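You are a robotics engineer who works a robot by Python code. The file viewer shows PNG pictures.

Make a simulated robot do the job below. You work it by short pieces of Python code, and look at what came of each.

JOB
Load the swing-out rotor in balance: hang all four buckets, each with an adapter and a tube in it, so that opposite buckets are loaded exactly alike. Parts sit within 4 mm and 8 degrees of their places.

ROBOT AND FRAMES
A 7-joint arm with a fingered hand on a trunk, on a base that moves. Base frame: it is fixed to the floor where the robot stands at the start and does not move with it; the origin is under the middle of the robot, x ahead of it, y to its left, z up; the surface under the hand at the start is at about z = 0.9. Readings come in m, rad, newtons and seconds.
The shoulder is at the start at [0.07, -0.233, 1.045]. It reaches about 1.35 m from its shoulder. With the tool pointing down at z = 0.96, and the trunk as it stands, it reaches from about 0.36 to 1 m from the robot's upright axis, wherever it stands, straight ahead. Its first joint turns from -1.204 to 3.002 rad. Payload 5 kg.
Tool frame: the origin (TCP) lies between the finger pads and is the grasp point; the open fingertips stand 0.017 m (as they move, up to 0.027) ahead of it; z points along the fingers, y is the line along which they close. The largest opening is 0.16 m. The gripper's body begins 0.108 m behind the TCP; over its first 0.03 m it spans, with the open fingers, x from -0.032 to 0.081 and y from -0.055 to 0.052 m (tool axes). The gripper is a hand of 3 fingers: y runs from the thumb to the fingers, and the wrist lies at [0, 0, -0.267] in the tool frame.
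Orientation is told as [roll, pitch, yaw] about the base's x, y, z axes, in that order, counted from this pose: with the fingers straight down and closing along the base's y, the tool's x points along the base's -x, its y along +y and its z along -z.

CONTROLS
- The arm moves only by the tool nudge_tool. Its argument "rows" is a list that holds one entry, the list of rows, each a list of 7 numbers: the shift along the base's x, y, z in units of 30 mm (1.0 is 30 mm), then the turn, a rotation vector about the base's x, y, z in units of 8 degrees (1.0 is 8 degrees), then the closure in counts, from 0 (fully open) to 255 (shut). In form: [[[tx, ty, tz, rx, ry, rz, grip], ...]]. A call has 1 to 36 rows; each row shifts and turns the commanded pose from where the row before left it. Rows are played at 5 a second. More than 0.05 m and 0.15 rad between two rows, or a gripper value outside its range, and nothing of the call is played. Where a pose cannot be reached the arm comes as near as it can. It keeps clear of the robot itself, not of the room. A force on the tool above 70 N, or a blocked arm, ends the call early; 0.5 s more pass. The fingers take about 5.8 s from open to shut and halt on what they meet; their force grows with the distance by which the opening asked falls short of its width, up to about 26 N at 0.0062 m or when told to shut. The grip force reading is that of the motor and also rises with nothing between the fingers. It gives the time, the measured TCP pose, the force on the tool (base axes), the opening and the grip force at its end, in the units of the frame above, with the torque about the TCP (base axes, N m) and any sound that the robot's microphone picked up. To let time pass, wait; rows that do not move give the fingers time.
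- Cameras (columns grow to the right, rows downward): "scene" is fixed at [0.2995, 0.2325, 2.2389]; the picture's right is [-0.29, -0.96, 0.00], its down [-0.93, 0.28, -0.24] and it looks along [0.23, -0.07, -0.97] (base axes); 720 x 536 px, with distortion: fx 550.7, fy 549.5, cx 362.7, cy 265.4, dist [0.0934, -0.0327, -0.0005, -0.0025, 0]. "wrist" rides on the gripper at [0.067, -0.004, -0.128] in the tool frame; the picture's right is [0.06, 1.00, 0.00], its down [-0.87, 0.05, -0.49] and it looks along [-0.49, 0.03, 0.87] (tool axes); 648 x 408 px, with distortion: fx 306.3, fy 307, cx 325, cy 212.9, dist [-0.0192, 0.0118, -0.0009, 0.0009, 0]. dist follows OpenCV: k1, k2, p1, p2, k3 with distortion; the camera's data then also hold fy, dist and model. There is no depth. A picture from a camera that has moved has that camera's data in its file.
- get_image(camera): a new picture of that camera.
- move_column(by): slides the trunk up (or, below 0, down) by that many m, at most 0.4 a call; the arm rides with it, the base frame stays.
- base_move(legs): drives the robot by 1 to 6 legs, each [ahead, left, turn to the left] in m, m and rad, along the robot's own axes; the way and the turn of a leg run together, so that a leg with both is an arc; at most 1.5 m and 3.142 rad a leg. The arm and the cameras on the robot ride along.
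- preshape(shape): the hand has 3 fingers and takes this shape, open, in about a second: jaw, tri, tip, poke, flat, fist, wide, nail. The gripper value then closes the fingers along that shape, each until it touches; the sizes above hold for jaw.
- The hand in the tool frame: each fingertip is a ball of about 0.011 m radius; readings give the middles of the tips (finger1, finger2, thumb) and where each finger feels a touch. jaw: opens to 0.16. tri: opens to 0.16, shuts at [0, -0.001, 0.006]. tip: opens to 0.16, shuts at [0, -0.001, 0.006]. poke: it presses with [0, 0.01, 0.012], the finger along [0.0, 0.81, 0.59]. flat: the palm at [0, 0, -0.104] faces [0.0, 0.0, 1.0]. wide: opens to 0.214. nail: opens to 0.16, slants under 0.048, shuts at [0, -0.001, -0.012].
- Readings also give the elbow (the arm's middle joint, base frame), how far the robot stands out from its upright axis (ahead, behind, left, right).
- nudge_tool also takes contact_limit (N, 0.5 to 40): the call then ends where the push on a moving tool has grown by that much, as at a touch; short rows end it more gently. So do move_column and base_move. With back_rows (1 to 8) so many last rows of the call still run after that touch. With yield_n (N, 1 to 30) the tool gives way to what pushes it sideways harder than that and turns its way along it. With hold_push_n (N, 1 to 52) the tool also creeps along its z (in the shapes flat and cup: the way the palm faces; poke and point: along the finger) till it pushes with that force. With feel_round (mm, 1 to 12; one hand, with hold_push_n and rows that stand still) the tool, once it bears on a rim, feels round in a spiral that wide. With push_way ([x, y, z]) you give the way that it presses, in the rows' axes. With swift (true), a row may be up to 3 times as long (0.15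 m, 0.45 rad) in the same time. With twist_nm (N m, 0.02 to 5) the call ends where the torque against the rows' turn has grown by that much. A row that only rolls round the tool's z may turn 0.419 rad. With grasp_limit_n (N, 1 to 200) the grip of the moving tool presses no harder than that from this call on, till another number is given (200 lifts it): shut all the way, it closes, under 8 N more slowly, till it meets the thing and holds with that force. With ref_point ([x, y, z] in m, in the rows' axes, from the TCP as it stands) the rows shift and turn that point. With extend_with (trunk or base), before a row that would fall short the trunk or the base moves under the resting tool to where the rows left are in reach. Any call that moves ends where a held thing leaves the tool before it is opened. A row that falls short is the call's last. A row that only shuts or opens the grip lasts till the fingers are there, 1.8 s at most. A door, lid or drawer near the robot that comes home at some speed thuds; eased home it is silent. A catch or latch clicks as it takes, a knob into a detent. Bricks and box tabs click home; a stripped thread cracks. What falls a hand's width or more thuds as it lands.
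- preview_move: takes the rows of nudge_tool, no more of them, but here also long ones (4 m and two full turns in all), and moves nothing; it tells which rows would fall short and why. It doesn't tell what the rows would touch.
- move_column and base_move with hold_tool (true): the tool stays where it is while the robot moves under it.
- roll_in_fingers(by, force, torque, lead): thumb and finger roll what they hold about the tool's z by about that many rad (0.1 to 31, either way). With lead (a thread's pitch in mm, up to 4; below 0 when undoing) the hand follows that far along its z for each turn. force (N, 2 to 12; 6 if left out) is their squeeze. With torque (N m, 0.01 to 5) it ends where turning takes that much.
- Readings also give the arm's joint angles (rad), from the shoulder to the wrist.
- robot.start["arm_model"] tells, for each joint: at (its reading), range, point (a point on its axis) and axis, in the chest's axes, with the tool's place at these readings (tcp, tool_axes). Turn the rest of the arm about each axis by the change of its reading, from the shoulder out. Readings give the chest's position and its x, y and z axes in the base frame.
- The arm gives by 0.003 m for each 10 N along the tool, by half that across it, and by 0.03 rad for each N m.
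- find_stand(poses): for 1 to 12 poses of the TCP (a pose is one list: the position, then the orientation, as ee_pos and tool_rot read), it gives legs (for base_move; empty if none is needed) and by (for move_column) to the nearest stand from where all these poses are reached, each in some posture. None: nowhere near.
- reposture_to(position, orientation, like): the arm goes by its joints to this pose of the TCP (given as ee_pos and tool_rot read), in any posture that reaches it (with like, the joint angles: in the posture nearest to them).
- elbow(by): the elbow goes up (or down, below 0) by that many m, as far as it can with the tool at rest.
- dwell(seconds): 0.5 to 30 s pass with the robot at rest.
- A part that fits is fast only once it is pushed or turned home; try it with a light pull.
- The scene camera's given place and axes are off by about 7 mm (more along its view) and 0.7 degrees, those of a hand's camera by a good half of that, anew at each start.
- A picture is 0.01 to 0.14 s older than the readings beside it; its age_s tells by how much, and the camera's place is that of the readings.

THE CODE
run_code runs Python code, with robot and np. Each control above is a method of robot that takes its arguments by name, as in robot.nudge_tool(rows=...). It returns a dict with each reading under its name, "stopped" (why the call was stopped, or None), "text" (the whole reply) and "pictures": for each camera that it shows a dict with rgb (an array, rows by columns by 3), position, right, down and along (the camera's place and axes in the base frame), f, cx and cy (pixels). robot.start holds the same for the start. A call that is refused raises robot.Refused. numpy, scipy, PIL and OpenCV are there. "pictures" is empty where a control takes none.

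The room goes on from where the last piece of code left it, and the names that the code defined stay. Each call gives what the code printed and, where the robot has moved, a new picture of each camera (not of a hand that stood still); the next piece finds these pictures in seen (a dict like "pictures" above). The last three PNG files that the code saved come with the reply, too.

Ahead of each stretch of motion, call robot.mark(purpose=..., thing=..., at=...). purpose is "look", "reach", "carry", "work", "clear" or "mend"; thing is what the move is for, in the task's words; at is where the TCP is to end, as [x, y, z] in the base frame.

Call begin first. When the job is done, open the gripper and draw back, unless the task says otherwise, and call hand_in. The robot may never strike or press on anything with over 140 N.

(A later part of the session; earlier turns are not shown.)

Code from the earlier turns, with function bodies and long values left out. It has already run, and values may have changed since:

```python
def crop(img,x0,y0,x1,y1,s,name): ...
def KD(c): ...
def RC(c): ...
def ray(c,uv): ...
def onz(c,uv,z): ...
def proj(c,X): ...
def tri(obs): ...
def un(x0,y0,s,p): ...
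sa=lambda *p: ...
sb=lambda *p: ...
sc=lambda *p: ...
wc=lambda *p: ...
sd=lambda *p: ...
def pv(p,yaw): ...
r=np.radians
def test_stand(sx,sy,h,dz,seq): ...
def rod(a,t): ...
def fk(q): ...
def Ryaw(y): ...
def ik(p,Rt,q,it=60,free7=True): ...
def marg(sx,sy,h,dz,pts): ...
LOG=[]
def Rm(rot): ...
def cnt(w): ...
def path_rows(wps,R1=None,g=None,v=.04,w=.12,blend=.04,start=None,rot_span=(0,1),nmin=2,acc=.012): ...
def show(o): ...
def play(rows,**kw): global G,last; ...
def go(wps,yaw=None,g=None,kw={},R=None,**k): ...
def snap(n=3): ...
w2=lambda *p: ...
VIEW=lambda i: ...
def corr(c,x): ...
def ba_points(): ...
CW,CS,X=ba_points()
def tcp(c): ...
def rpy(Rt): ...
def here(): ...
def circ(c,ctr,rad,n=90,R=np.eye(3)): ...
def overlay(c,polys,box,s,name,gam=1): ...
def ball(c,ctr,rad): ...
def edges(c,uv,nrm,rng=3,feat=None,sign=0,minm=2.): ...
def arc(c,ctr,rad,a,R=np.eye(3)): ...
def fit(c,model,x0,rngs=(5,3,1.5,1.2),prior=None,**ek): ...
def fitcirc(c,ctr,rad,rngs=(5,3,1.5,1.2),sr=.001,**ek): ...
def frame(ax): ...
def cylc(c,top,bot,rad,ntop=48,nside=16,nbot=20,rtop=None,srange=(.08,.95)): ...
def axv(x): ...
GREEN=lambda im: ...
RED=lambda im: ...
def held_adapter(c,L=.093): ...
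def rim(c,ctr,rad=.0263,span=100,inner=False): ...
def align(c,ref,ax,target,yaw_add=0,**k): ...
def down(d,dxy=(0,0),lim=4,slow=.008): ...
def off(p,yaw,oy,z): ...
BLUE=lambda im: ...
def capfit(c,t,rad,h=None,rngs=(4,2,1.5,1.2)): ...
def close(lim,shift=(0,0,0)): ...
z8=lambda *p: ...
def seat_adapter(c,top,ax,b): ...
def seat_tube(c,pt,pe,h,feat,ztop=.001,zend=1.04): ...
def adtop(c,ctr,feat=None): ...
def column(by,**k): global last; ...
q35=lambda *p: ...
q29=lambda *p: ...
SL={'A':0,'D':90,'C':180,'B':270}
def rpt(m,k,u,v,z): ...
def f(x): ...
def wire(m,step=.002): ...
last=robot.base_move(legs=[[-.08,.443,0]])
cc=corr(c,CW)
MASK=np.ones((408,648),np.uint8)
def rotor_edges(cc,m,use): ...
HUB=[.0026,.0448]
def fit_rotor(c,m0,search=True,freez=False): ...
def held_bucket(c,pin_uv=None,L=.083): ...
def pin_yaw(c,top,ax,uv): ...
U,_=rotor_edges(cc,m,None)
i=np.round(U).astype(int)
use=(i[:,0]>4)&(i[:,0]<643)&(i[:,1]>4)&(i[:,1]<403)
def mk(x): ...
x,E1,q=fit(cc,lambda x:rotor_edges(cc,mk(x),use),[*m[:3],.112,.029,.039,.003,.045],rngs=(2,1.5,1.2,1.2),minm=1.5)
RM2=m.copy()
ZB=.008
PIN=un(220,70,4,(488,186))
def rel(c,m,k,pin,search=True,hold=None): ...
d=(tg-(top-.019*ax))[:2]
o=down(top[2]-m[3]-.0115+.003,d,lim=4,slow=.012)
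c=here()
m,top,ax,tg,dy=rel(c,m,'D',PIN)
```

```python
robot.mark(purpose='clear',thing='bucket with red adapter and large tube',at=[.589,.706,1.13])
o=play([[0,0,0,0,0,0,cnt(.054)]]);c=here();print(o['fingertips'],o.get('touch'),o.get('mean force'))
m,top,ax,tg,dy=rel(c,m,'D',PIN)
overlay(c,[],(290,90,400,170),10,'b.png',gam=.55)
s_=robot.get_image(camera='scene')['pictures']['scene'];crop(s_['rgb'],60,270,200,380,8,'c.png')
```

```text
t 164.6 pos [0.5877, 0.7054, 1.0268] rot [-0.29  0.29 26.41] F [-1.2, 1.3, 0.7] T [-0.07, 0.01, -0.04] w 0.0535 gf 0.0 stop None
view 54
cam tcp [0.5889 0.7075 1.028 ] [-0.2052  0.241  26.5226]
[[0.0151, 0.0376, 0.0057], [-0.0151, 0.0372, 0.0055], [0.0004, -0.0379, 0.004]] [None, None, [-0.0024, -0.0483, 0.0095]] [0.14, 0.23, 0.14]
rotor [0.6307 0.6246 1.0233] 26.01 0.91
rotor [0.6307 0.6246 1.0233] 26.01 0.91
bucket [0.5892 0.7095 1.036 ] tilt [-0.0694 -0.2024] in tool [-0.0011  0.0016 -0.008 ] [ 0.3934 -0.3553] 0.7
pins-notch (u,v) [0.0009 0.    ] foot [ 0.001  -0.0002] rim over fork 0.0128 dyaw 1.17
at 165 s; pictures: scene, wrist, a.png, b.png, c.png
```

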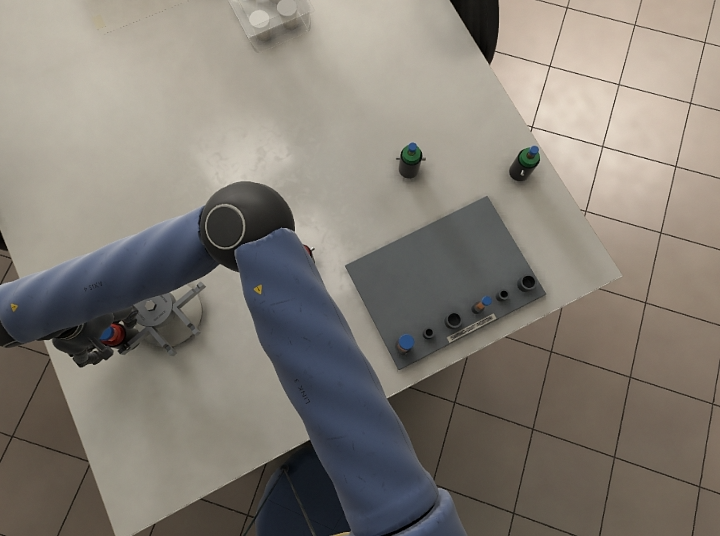

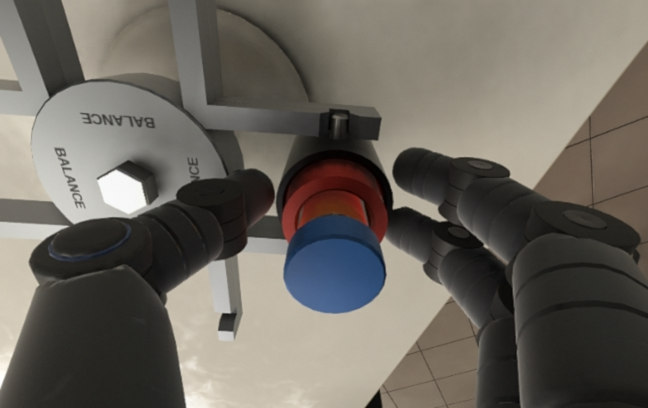

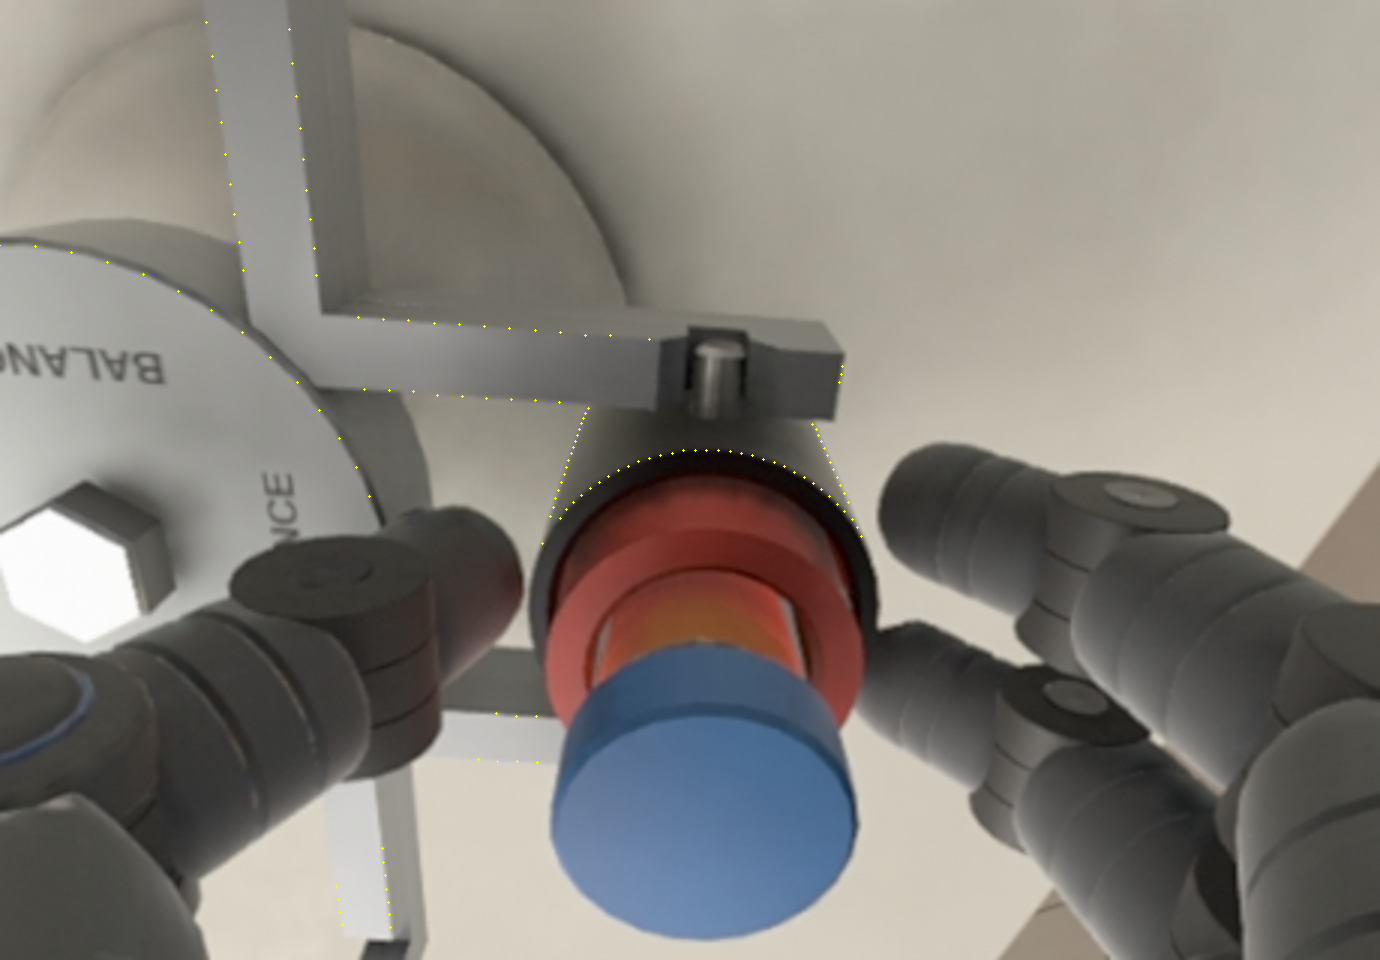

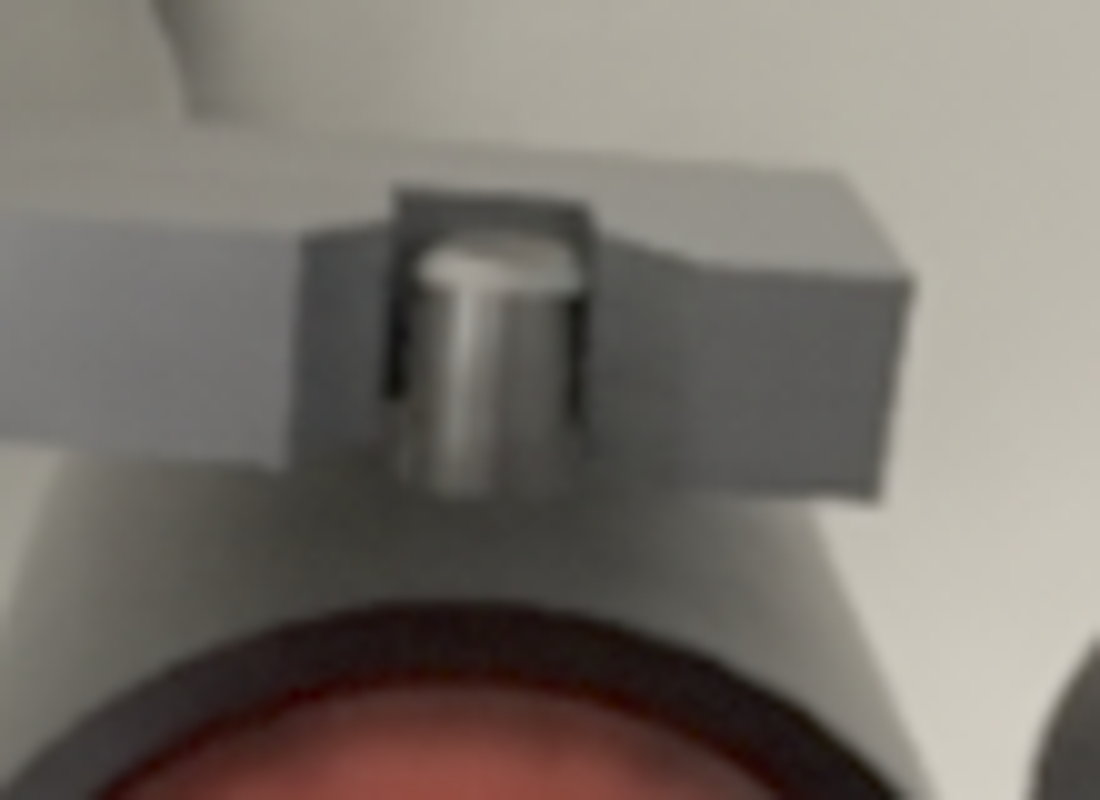

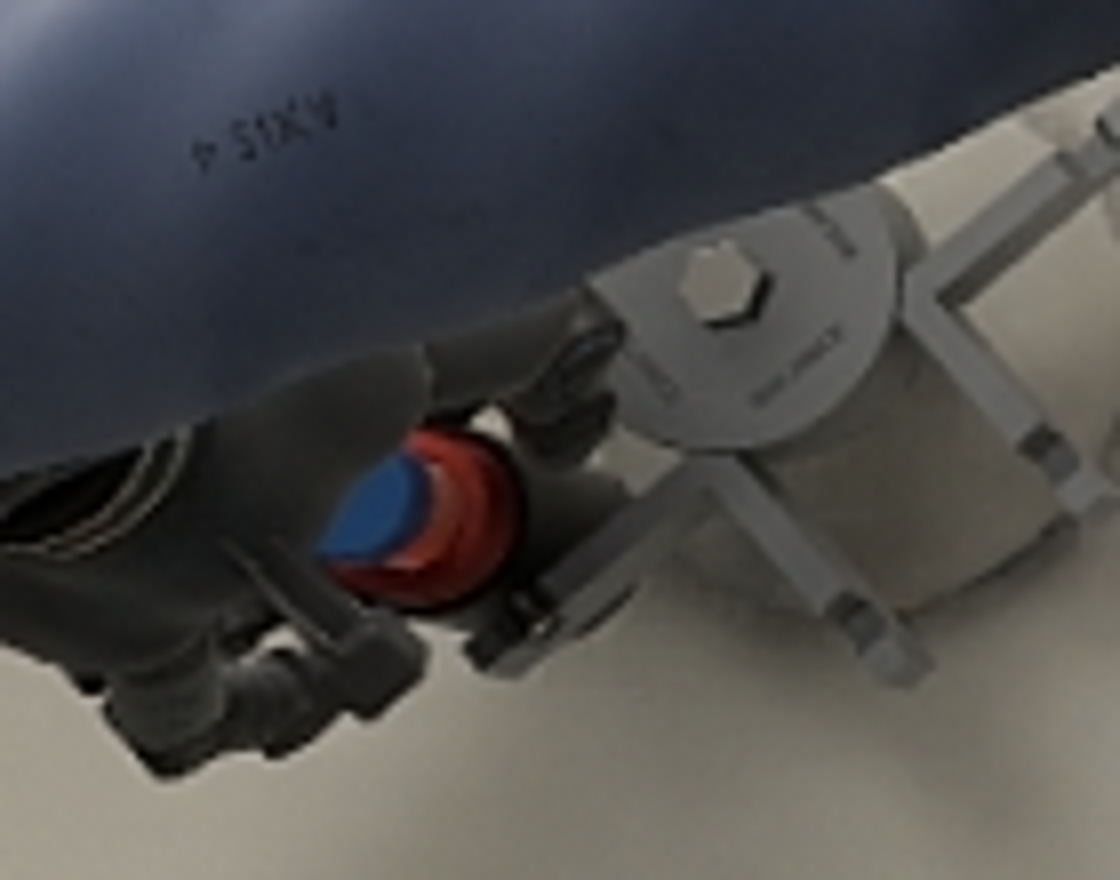

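```python
b,E=rim(LOG[37],X['B4'],span=85);y4,_=pin_yaw(LOG[37],b,np.array([0,0,1.]),un(240,70,4,(313,113)));print(y4,_)
DX=np.array([.001,.003,0])
t=off(X['B4']+DX,y4,.0024,.9885)
p=np.array(last['ee_pos'])
rows=path_rows([[p[0],p[1],1.135],t+[0,0,.095],t+[0,0,.072]],Ryaw(y4),lambda u:cnt(.054) if u<.15 else cnt(.066),blend=.03,rot_span=(.17,.97))
print(robot.preview_move(rows=[rows])['text'])
robot.mark(purpose='reach',thing='second bucket with red adapter and large tube',at=t.tolist())
o=play(rows);c=here()
def find_bucket(c,ctr):
    cc=corr(c,CW);best=None
    for dx in (-.005,0,.005):
        for dy in (-.005,0,.005):
            d=cc['position']-ctr;a=np.arctan2(d[1],d[0])+r(np.linspace(-90,90,50))
            x,E,q=fit(cc,lambda x:arc(cc,[x[0],x[1],.9944],x[2],a),[ctr[0]+dx,ctr[1]+dy,.0263],rngs=(5,3,1.5,1.2),prior=lambda x:np.repeat((x[2]-.0263)/.0005*.3,10),sign=1,minm=1)
            sc__=q-abs(x[2]-.0263)*300
            if best is None or sc__>best[0]:best=(sc__,x,E,q)
    print('bucket rim',best[1],best[3]);return np.array([*best[1][:2],.9944]),best[2],best[3]
b,E,q=find_bucket(c,X['B4']+DX)
overlay(c,[E],(280,70,400,240),8,'a.png',gam=.7)
```

```text
rim [0.6554 0.2771 0.0264] 0.86
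109.64886459752891 0.035073138659167655
every row is in reach
fingertips at the last pose, as now bent (base frame): [[0.63, 0.253, 1.055], [0.62, 0.281, 1.055], [0.696, 0.293, 1.057]]
t 169.6 pos [0.6619, 0.281, 1.0619] rot [ -0.06  -0.34 109.78] F [-1.2, -0.8, -0.1] T [0.0, -0.03, 0.03] w 0.0652 gf 0.1 stop None
view 55
cam tcp [0.661  0.2815 1.0628] [  0.0466  -0.2807 109.7052]
bucket rim [0.656  0.2772 0.0264] 1.0
at 170 s; pictures: scene, wrist, a.png
```

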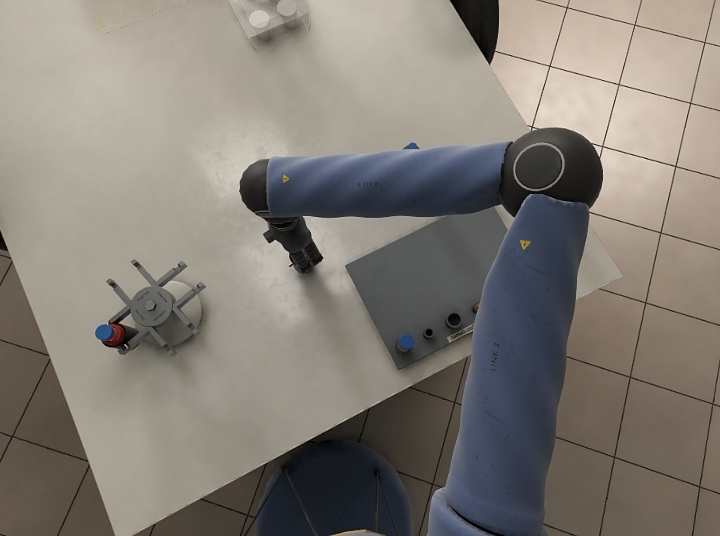

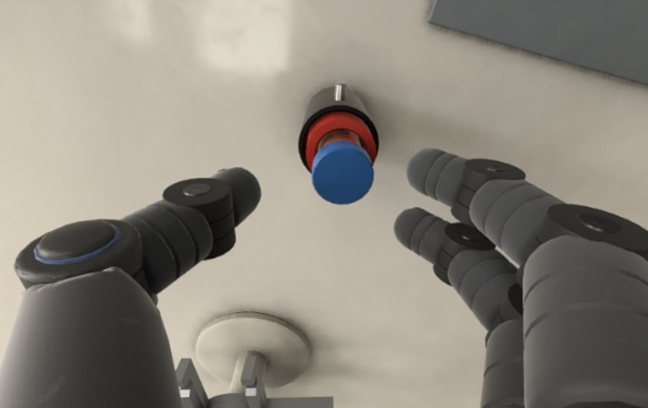

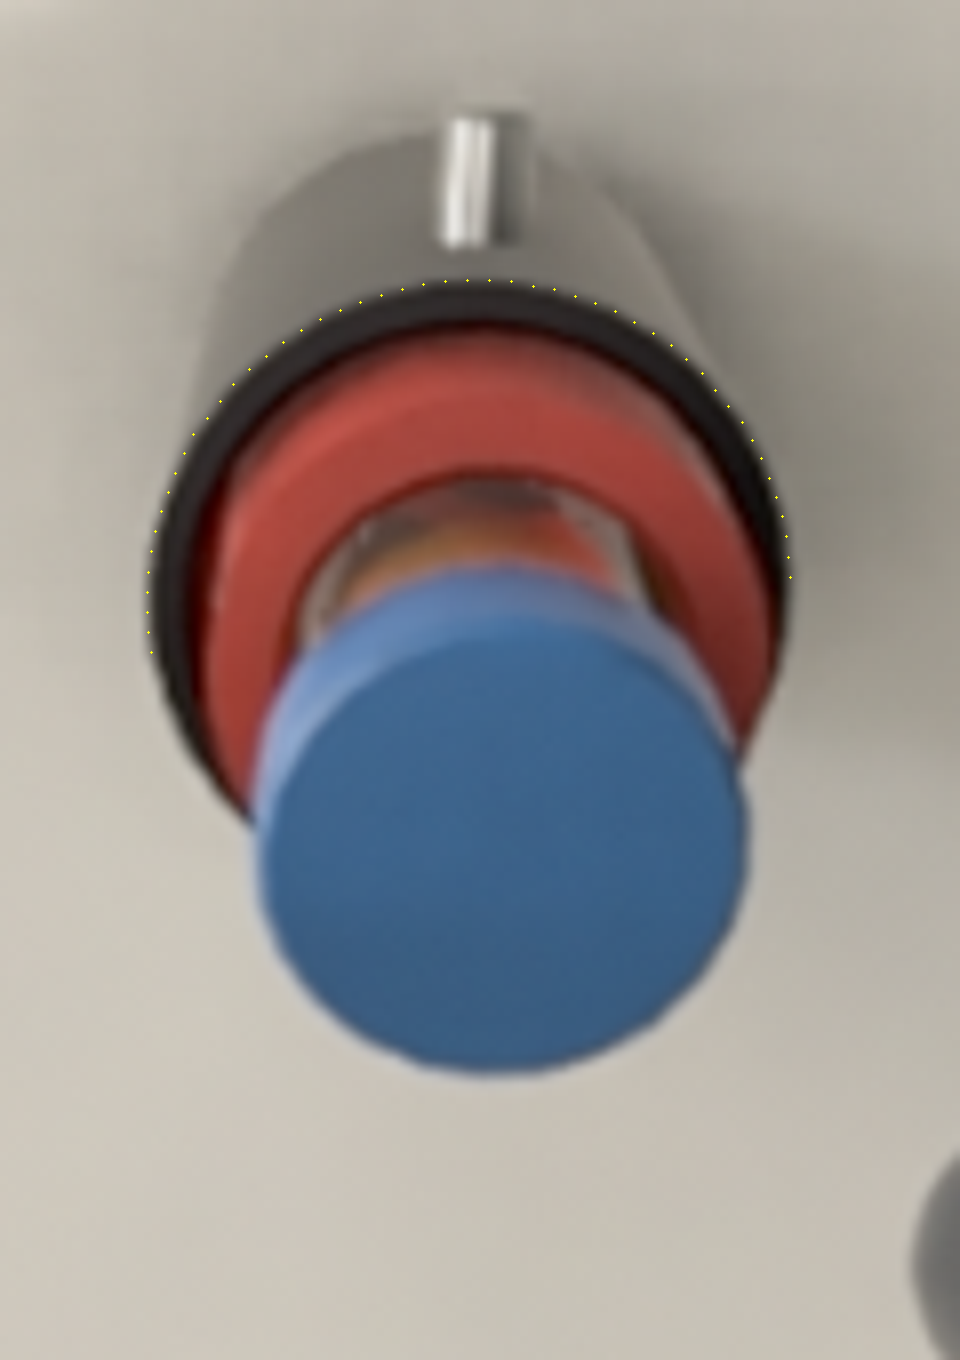

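```python
def grab_bucket(c,b,pin):
    global ZB
    yw,_=pin_yaw(c,b,np.array([0,0,1.]),pin);print('pin yaw',yw,_)
    o=go([off(b,yw,.0024,.9885)],yaw=yw,start=tcp(c),v=.02,acc=.007);c=here()
    p,R=tcp(c);ZB=.9944-p[2];top,ax,E=held_bucket(c);d=R.T@(top-p)-[-.0007,.0024,-.0065];assert np.abs(d).max()<.0045,d
    o=close(20,R@d);assert .04<o['grip_width']<.05 and o['gripper_force']>5
    if o['gripper_force']<14:o=play([[0,0,0,0,0,0,255]])
    ZB=.0068
grab_bucket(c,b,z8(488,117))
tB=rpt(RM2,'B','n',0,1.029)
robot.mark(purpose='carry',thing='second bucket with red adapter and large tube',at=tB.tolist())
p=np.array(last['ee_pos']);t=off(tB,26,.0024,1.12)
o=go([[p[0],p[1],1.125],t],yaw=26,blend=.09,v=.035,acc=.008,rot_span=(.08,1));c=here();print(o['joint angles'])
top,ax,E=held_bucket(c)
overlay(c,[E],(220,70,450,330),4,'b.png',gam=.6)
```

```text
pin yaw 110.76476300879996 0.035822965967410775
t 171.4 pos [0.659, 0.2766, 0.9857] rot [  0.06  -0.11 110.64] F [-0.1, 1.1, 0.2] T [0.01, -0.02, 0.02] w 0.0653 gf 0.1 stop None
view 56
cam tcp [0.659  0.2765 0.9861] [  0.024   -0.0992 110.6926]
bucket [0.6572 0.2756 0.9943] tilt [ 0.374 -1.627] in tool [ 0.0002  0.002  -0.0082] [1.5543 0.2489] 0.8
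t 172.9 pos [0.6592, 0.2759, 0.9866] rot [  0.    -0.17 110.52] F [-0.7, 0.8, -0.5] T [-0.01, 0.01, -0.03] w 0.0462 gf 19.7 stop None
[[0.0145, 0.0332, 0.0057], [-0.0157, 0.0334, 0.0055], [0.0001, -0.0333, 0.0045]] [[0.0117, 0.0268, 0.0057], [-0.0134, 0.0271, 0.0066], [-0.0022, -0.0245, 0.0044]] [-0.05, -0.22, 0.23]
t 177.5 pos [0.6718, 0.5341, 1.1214] rot [ 0.11  0.23 26.3 ] F [-0.9, -0.1, -3.0] T [0.01, 0.04, -0.04] w 0.0461 gf 19.7 stop None
view 57
cam tcp [0.6723 0.5349 1.1218] [ 0.1639  0.2817 26.4114]
[1.824, 0.182, -1.951, 1.662, -1.218, 0.218, 1.009]
bucket [0.6716 0.5375 1.1291] tilt [0.1587 0.3478] in tool [-0.0005  0.0027 -0.0073] [-0.0151  0.4048] 0.96
at 178 s; pictures: scene, wrist, b.png
```

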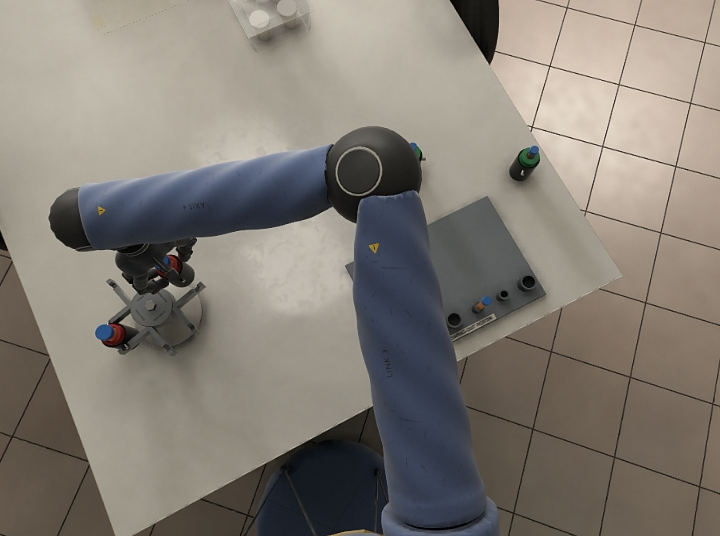

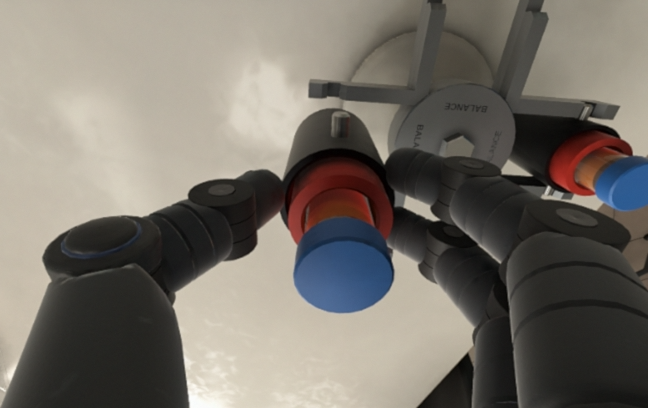

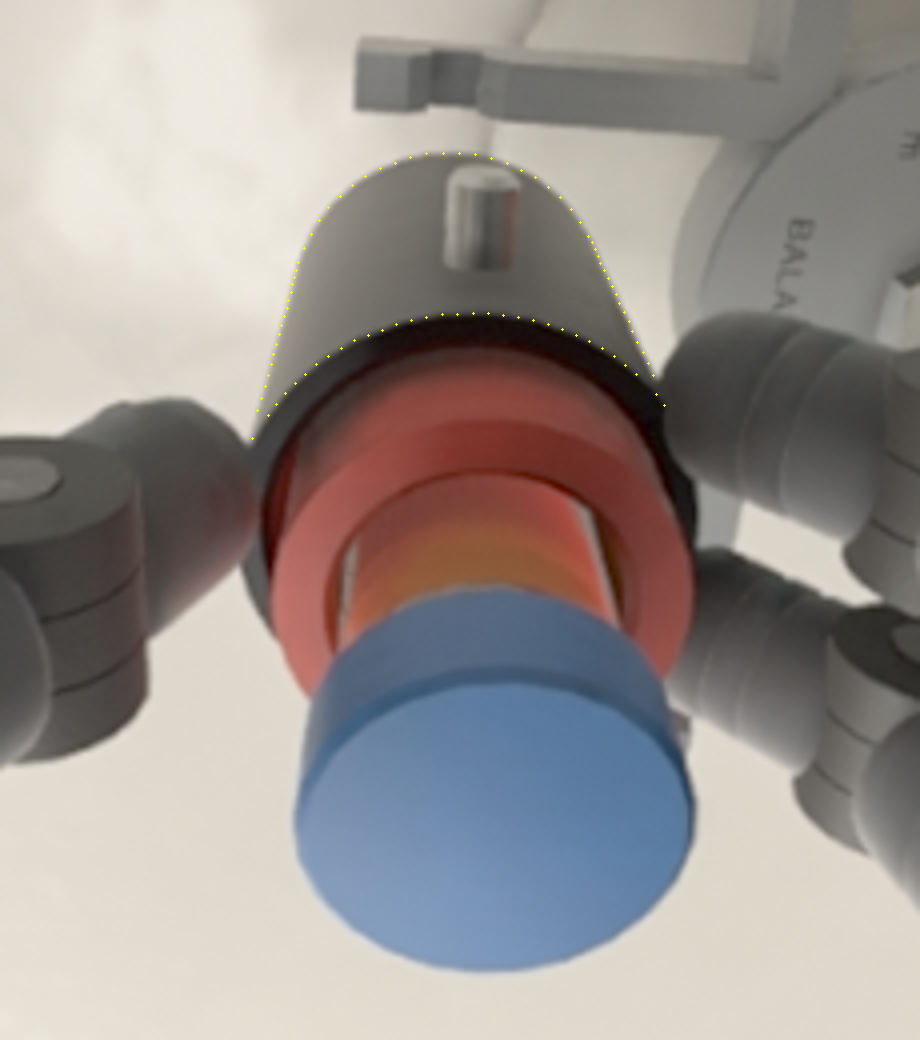

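```python
PIN=un(220,70,4,(485,181));p,R=tcp(c);HOLD=(R.T@(top-p),R.T@ax);ZB=-HOLD[0][2]
RM2[3]=1.023
m,top,ax,tg,dy=rel(c,RM2,'B',PIN,hold=HOLD)
overlay(c,[proj(corr(c,CW),wire(m))],(290,0,648,220),4,'b.png',gam=.7)
```

```text
rotor [0.6306 0.621  1.0231] 25.92 0.9
rotor [0.6306 0.621  1.0231] 25.92 0.9
bucket [0.6715 0.5374 1.1293] tilt [0.1402 0.3309] in tool [-0.0004  0.0027 -0.0075] [0.009  0.3979] 0.96
pins-notch (u,v) [-0.0006  0.0002] foot [-0.0003 -0.0001] rim over fork 0.106 dyaw -0.65
at 178 s; pictures: a.png, b.png
```

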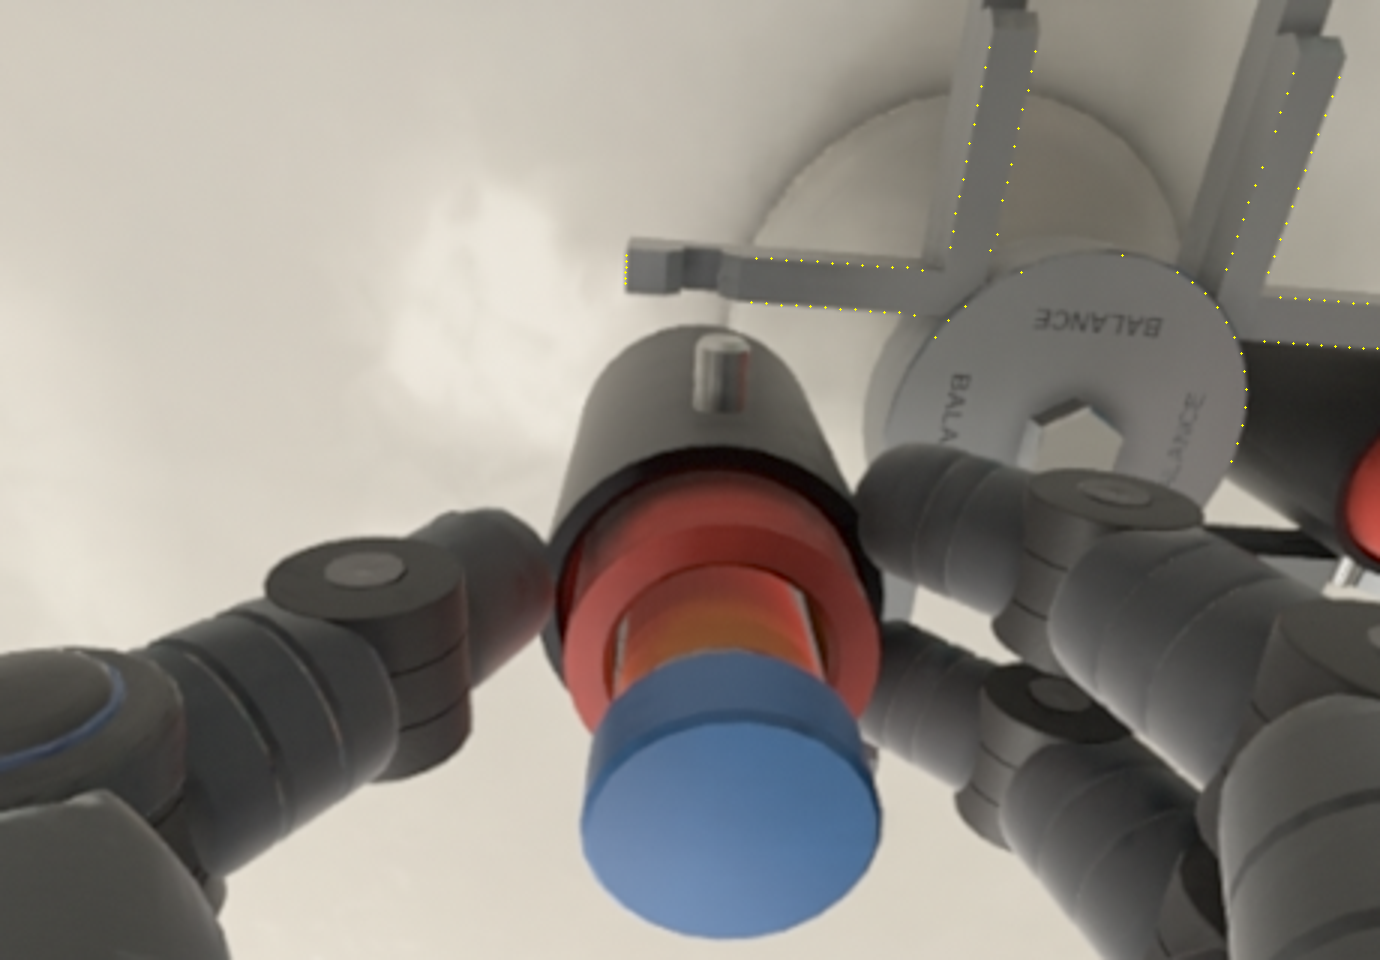

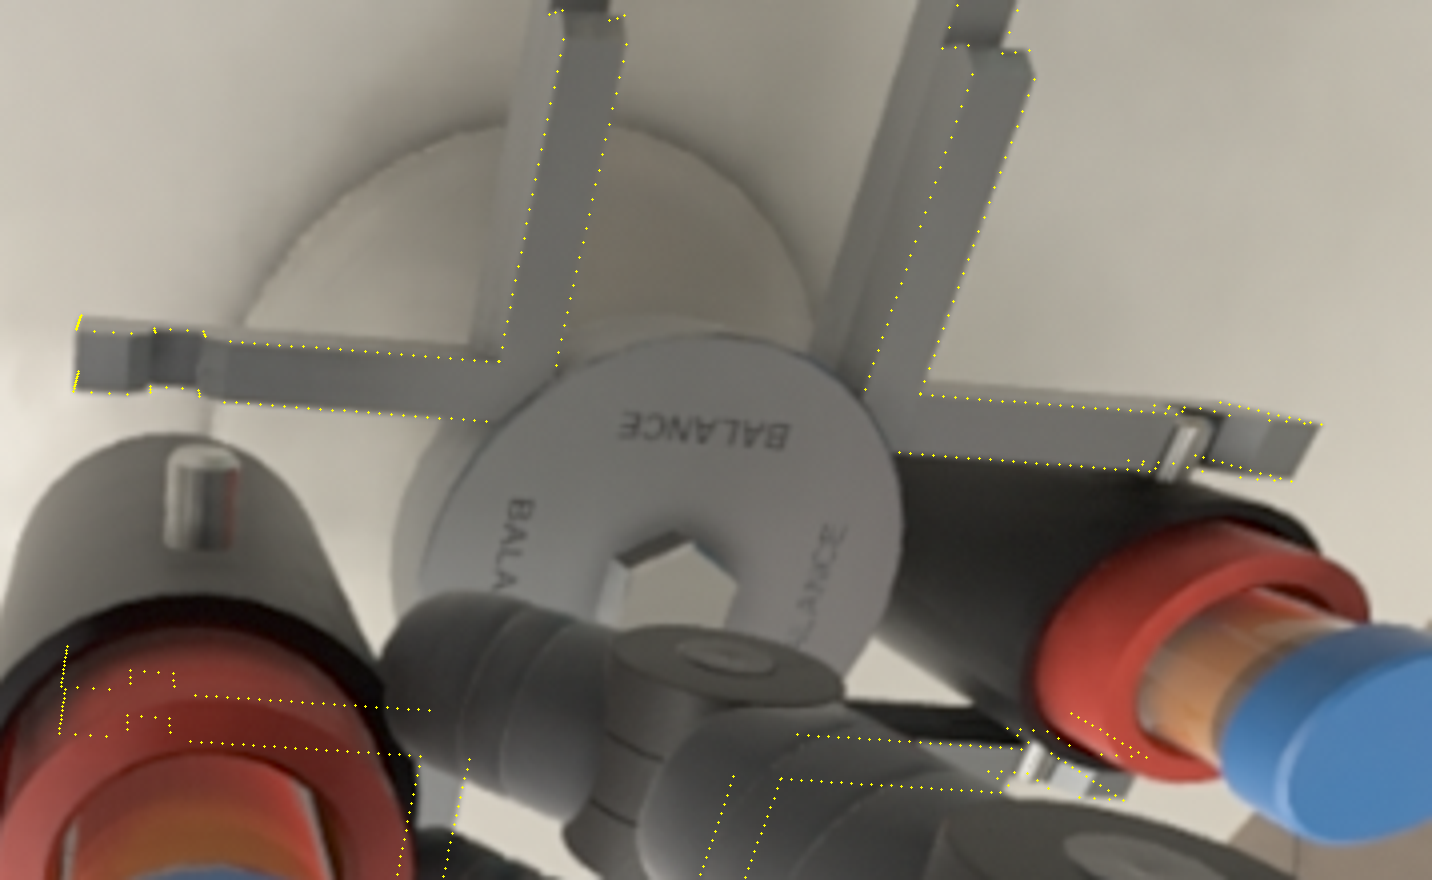

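```python
def hang(c,m,top,ax,tg,dy,k):
    o=align(c,top,ax,tg+[0,0,.087],yaw_add=dy,v=.012,acc=.006);c=here()
    m,top,ax,tg,dy=rel(c,m,k,PIN,hold=HOLD)
    d=(tg-(top-.06*ax))[:2];assert np.linalg.norm(d)<.003 and abs(dy)<2
    o=down(top[2]-m[3]-.027,d*.8,lim=4,slow=.002);c=here()
    m,top,ax,tg,dy=rel(c,m,k,PIN,hold=HOLD);assert not o['stopped']
    d=(tg-(top-.019*ax))[:2];assert np.linalg.norm(d)<.003 and abs(dy)<2
    o=down(top[2]-m[3]-.0125+.003,d*.7,lim=4,slow=.012);c=here();print(o['fingertips'],o.get('touch'))
    return (c,)+rel(c,m,k,PIN,hold=HOLD)
c,m,top,ax,tg,dy=hang(c,m,top,ax,tg,dy,'B')
```

```text
t 178.8 pos [0.6697, 0.5334, 1.1039] rot [ 0.46 -0.06 25.61] F [-0.5, 0.9, -3.3] T [-0.03, 0.01, 0.0] w 0.0461 gf 20.6 stop None
view 58
cam tcp [0.6712 0.5344 1.1023] [ 0.433  -0.0664 25.5996]
rotor [0.6305 0.6216 1.0226] 25.93 0.94
rotor [0.6305 0.6216 1.0226] 25.93 0.94
bucket [0.6705 0.5369 1.1098] tilt [-0.0768 -0.0916] in tool [-0.0004  0.0026 -0.0075] [0.0424 0.3836] 0.96
pins-notch (u,v) [-0.0001 -0.001 ] foot [-0.0001 -0.0009] rim over fork 0.087 dyaw 0.17
t 181.9 pos [0.6713, 0.534, 1.0427] rot [ 0.46  0.06 25.61] F [0.2, 0.1, -2.5] T [-0.02, -0.01, 0.04] w 0.0461 gf 20.0 stop None
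view 59
cam tcp [0.6706 0.5345 1.0436] [ 0.4438  0.0668 25.6958]
rotor [0.6289 0.6202 1.0241] 25.94 0.91
rotor [0.6289 0.6202 1.0241] 25.94 0.9
bucket [0.6699 0.5371 1.0508] tilt [0.1355 0.0372] in tool [-0.0004  0.0027 -0.0072] [-0.0714  0.4186] 0.83
pins-notch (u,v) [-0.001   0.0004] foot [-0.0011  0.0003] rim over fork 0.0268 dyaw 0.09
t 184.2 pos [0.6717, 0.5339, 1.0281] rot [ 0.46 -0.06 25.61] F [-1.1, 0.3, -1.1] T [-0.04, -0.02, 0.0] w 0.046 gf 20.1 stop stopped in row 8: the force on the tool changed by as much as was asked; the commanded pose now lies on the row's line, as far along as the tool got
view 60
cam tcp [0.6739 0.5347 1.0287] [ 0.3556 -0.0164 25.681 ]
[[0.0151, 0.0322, 0.0064], [-0.0157, 0.0334, 0.0055], [0.0001, -0.0333, 0.0045]] [[0.0116, 0.0247, 0.0066], [-0.0132, 0.0264, 0.0054], [-0.0013, -0.0251, 0.0043]]
rotor [0.6315 0.622  1.0226] 25.98 0.89
rotor [0.6315 0.622  1.0226] 25.98 0.89
bucket [0.6733 0.5368 1.036 ] tilt [-0.1302 -0.4054] in tool [-0.0004  0.0021 -0.0073] [0.2766 0.0467] 0.75
pins-notch (u,v) [0.0007 0.0004] foot [0.0008 0.0004] rim over fork 0.0135 dyaw 0.14
at 184 s; pictures: scene, wrist, a.png
```

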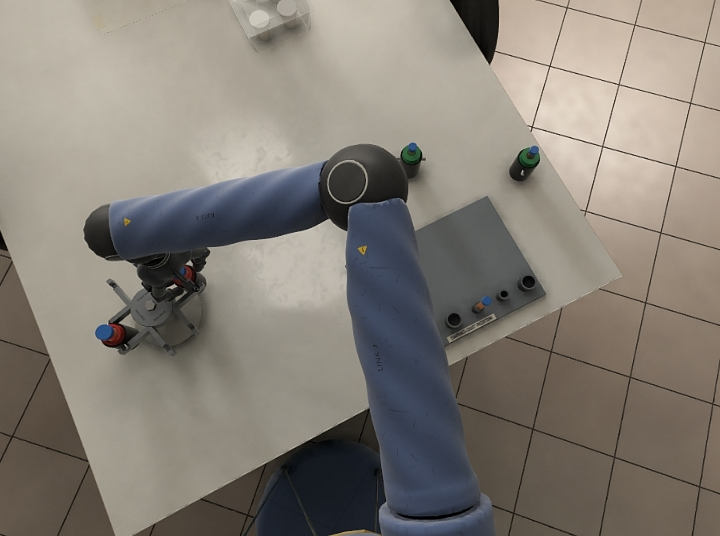

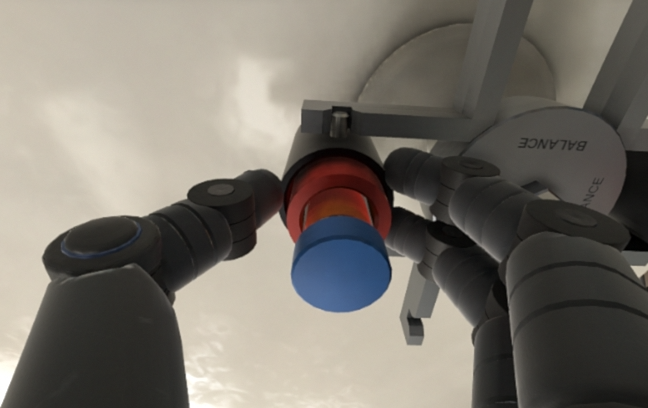

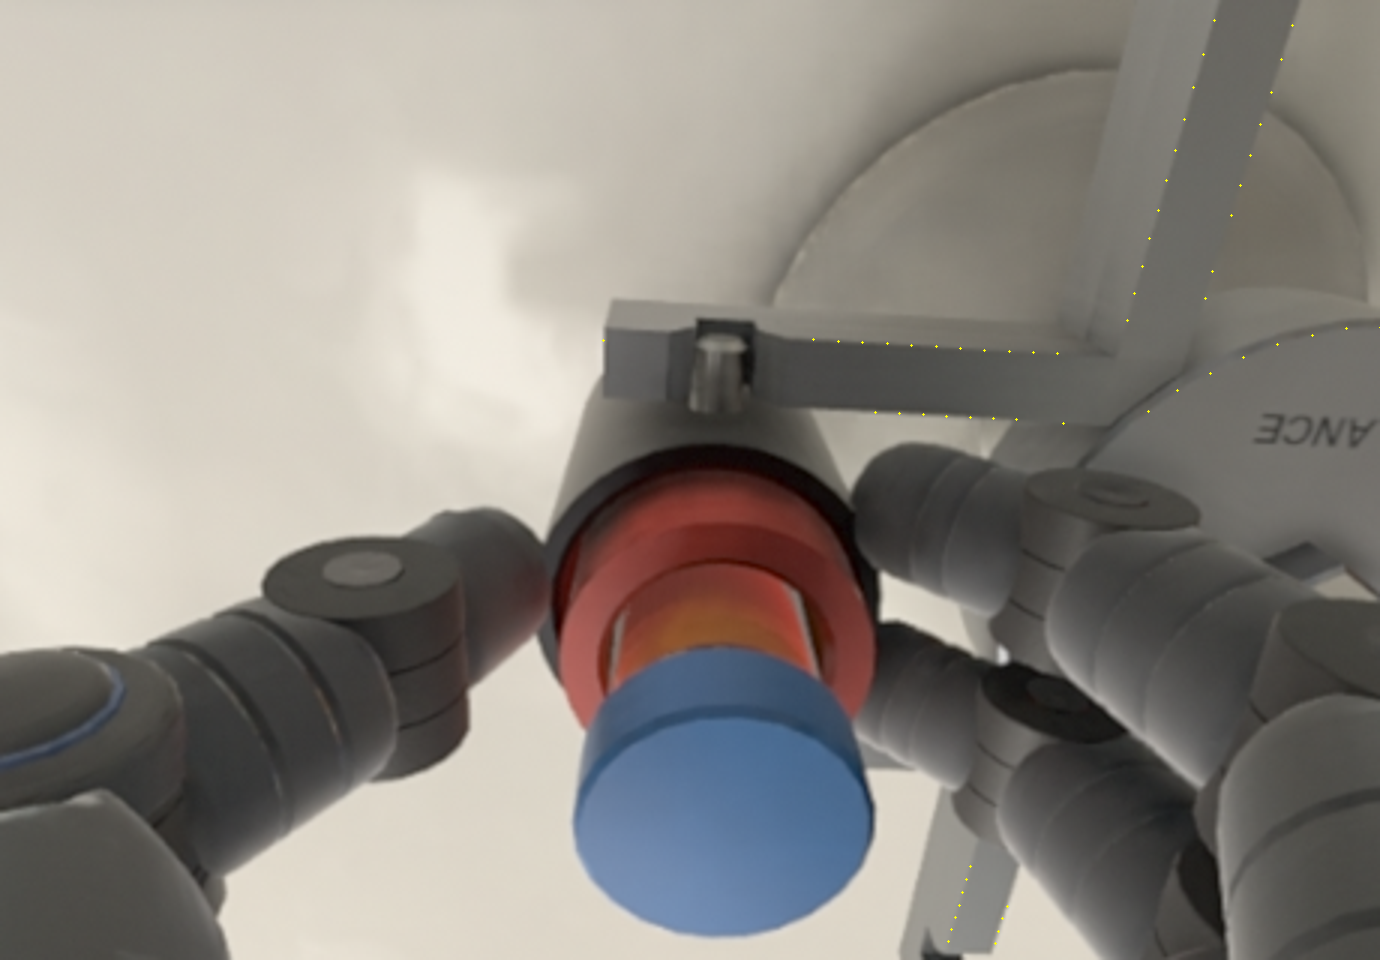

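```python
robot.mark(purpose='clear',thing='second bucket with red adapter and large tube',at=[.672,.534,1.13])
o=play([[0,0,0,0,0,0,cnt(.054)]]);c=here();print(o['fingertips'],o.get('touch'),o.get('mean force'))
m,top,ax,tg,dy=rel(c,m,'B',PIN)
assert abs(top[2]-m[3]-.013)<.002
t=off(X['B1'],72,.0024,.9885)
p=np.array(last['ee_pos'])
robot.mark(purpose='reach',thing='bucket with green adapter and small tube',at=t.tolist())
o=go([[p[0],p[1],1.135],t+[0,0,.095],t+[0,0,.072]],yaw=72,g=lambda u:cnt(.054) if u<.12 else cnt(.066),blend=.03,rot_span=(.14,.97));c=here()
b,E,q=find_bucket(c,X['B1'])
overlay(c,[E],(280,70,400,240),8,'b.png',gam=.7)
```

```text
t 185.3 pos [0.6714, 0.5338, 1.0279] rot [ 0.46 -0.06 25.61] F [-0.4, -0.1, 0.8] T [0.0, 0.04, 0.02] w 0.0531 gf 0.1 stop None
view 61
cam tcp [0.6736 0.5346 1.0285] [ 0.3849 -0.0063 25.6878]
[[0.0149, 0.036, 0.0059], [-0.0148, 0.0375, 0.0056], [0.0001, -0.0385, 0.0052]] None [-0.33, -0.4, 0.02]
rotor [0.6314 0.622  1.0226] 25.97 0.9
rotor [0.6314 0.622  1.0226] 25.97 0.9
bucket [0.6731 0.537  1.0358] tilt [-0.3398 -0.153 ] in tool [-0.0006  0.0025 -0.0073] [0.3662 0.3943] 0.75
pins-notch (u,v) [0.001  0.0004] foot [0.001  0.0008] rim over fork 0.0132 dyaw 0.49
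t 190.0 pos [0.8248, -0.0545, 1.0605] rot [ 0.11 -0.06 71.96] F [0.0, -0.5, -0.6] T [0.01, 0.0, 0.0] w 0.0659 gf 0.1 stop None
view 62
cam tcp [ 0.8267 -0.0536  1.0595] [ 0.0683 -0.0245 71.9552]
bucket rim [ 0.8221 -0.0533  0.0262] 0.98
at 190 s; pictures: scene, wrist, a.png, b.png
```

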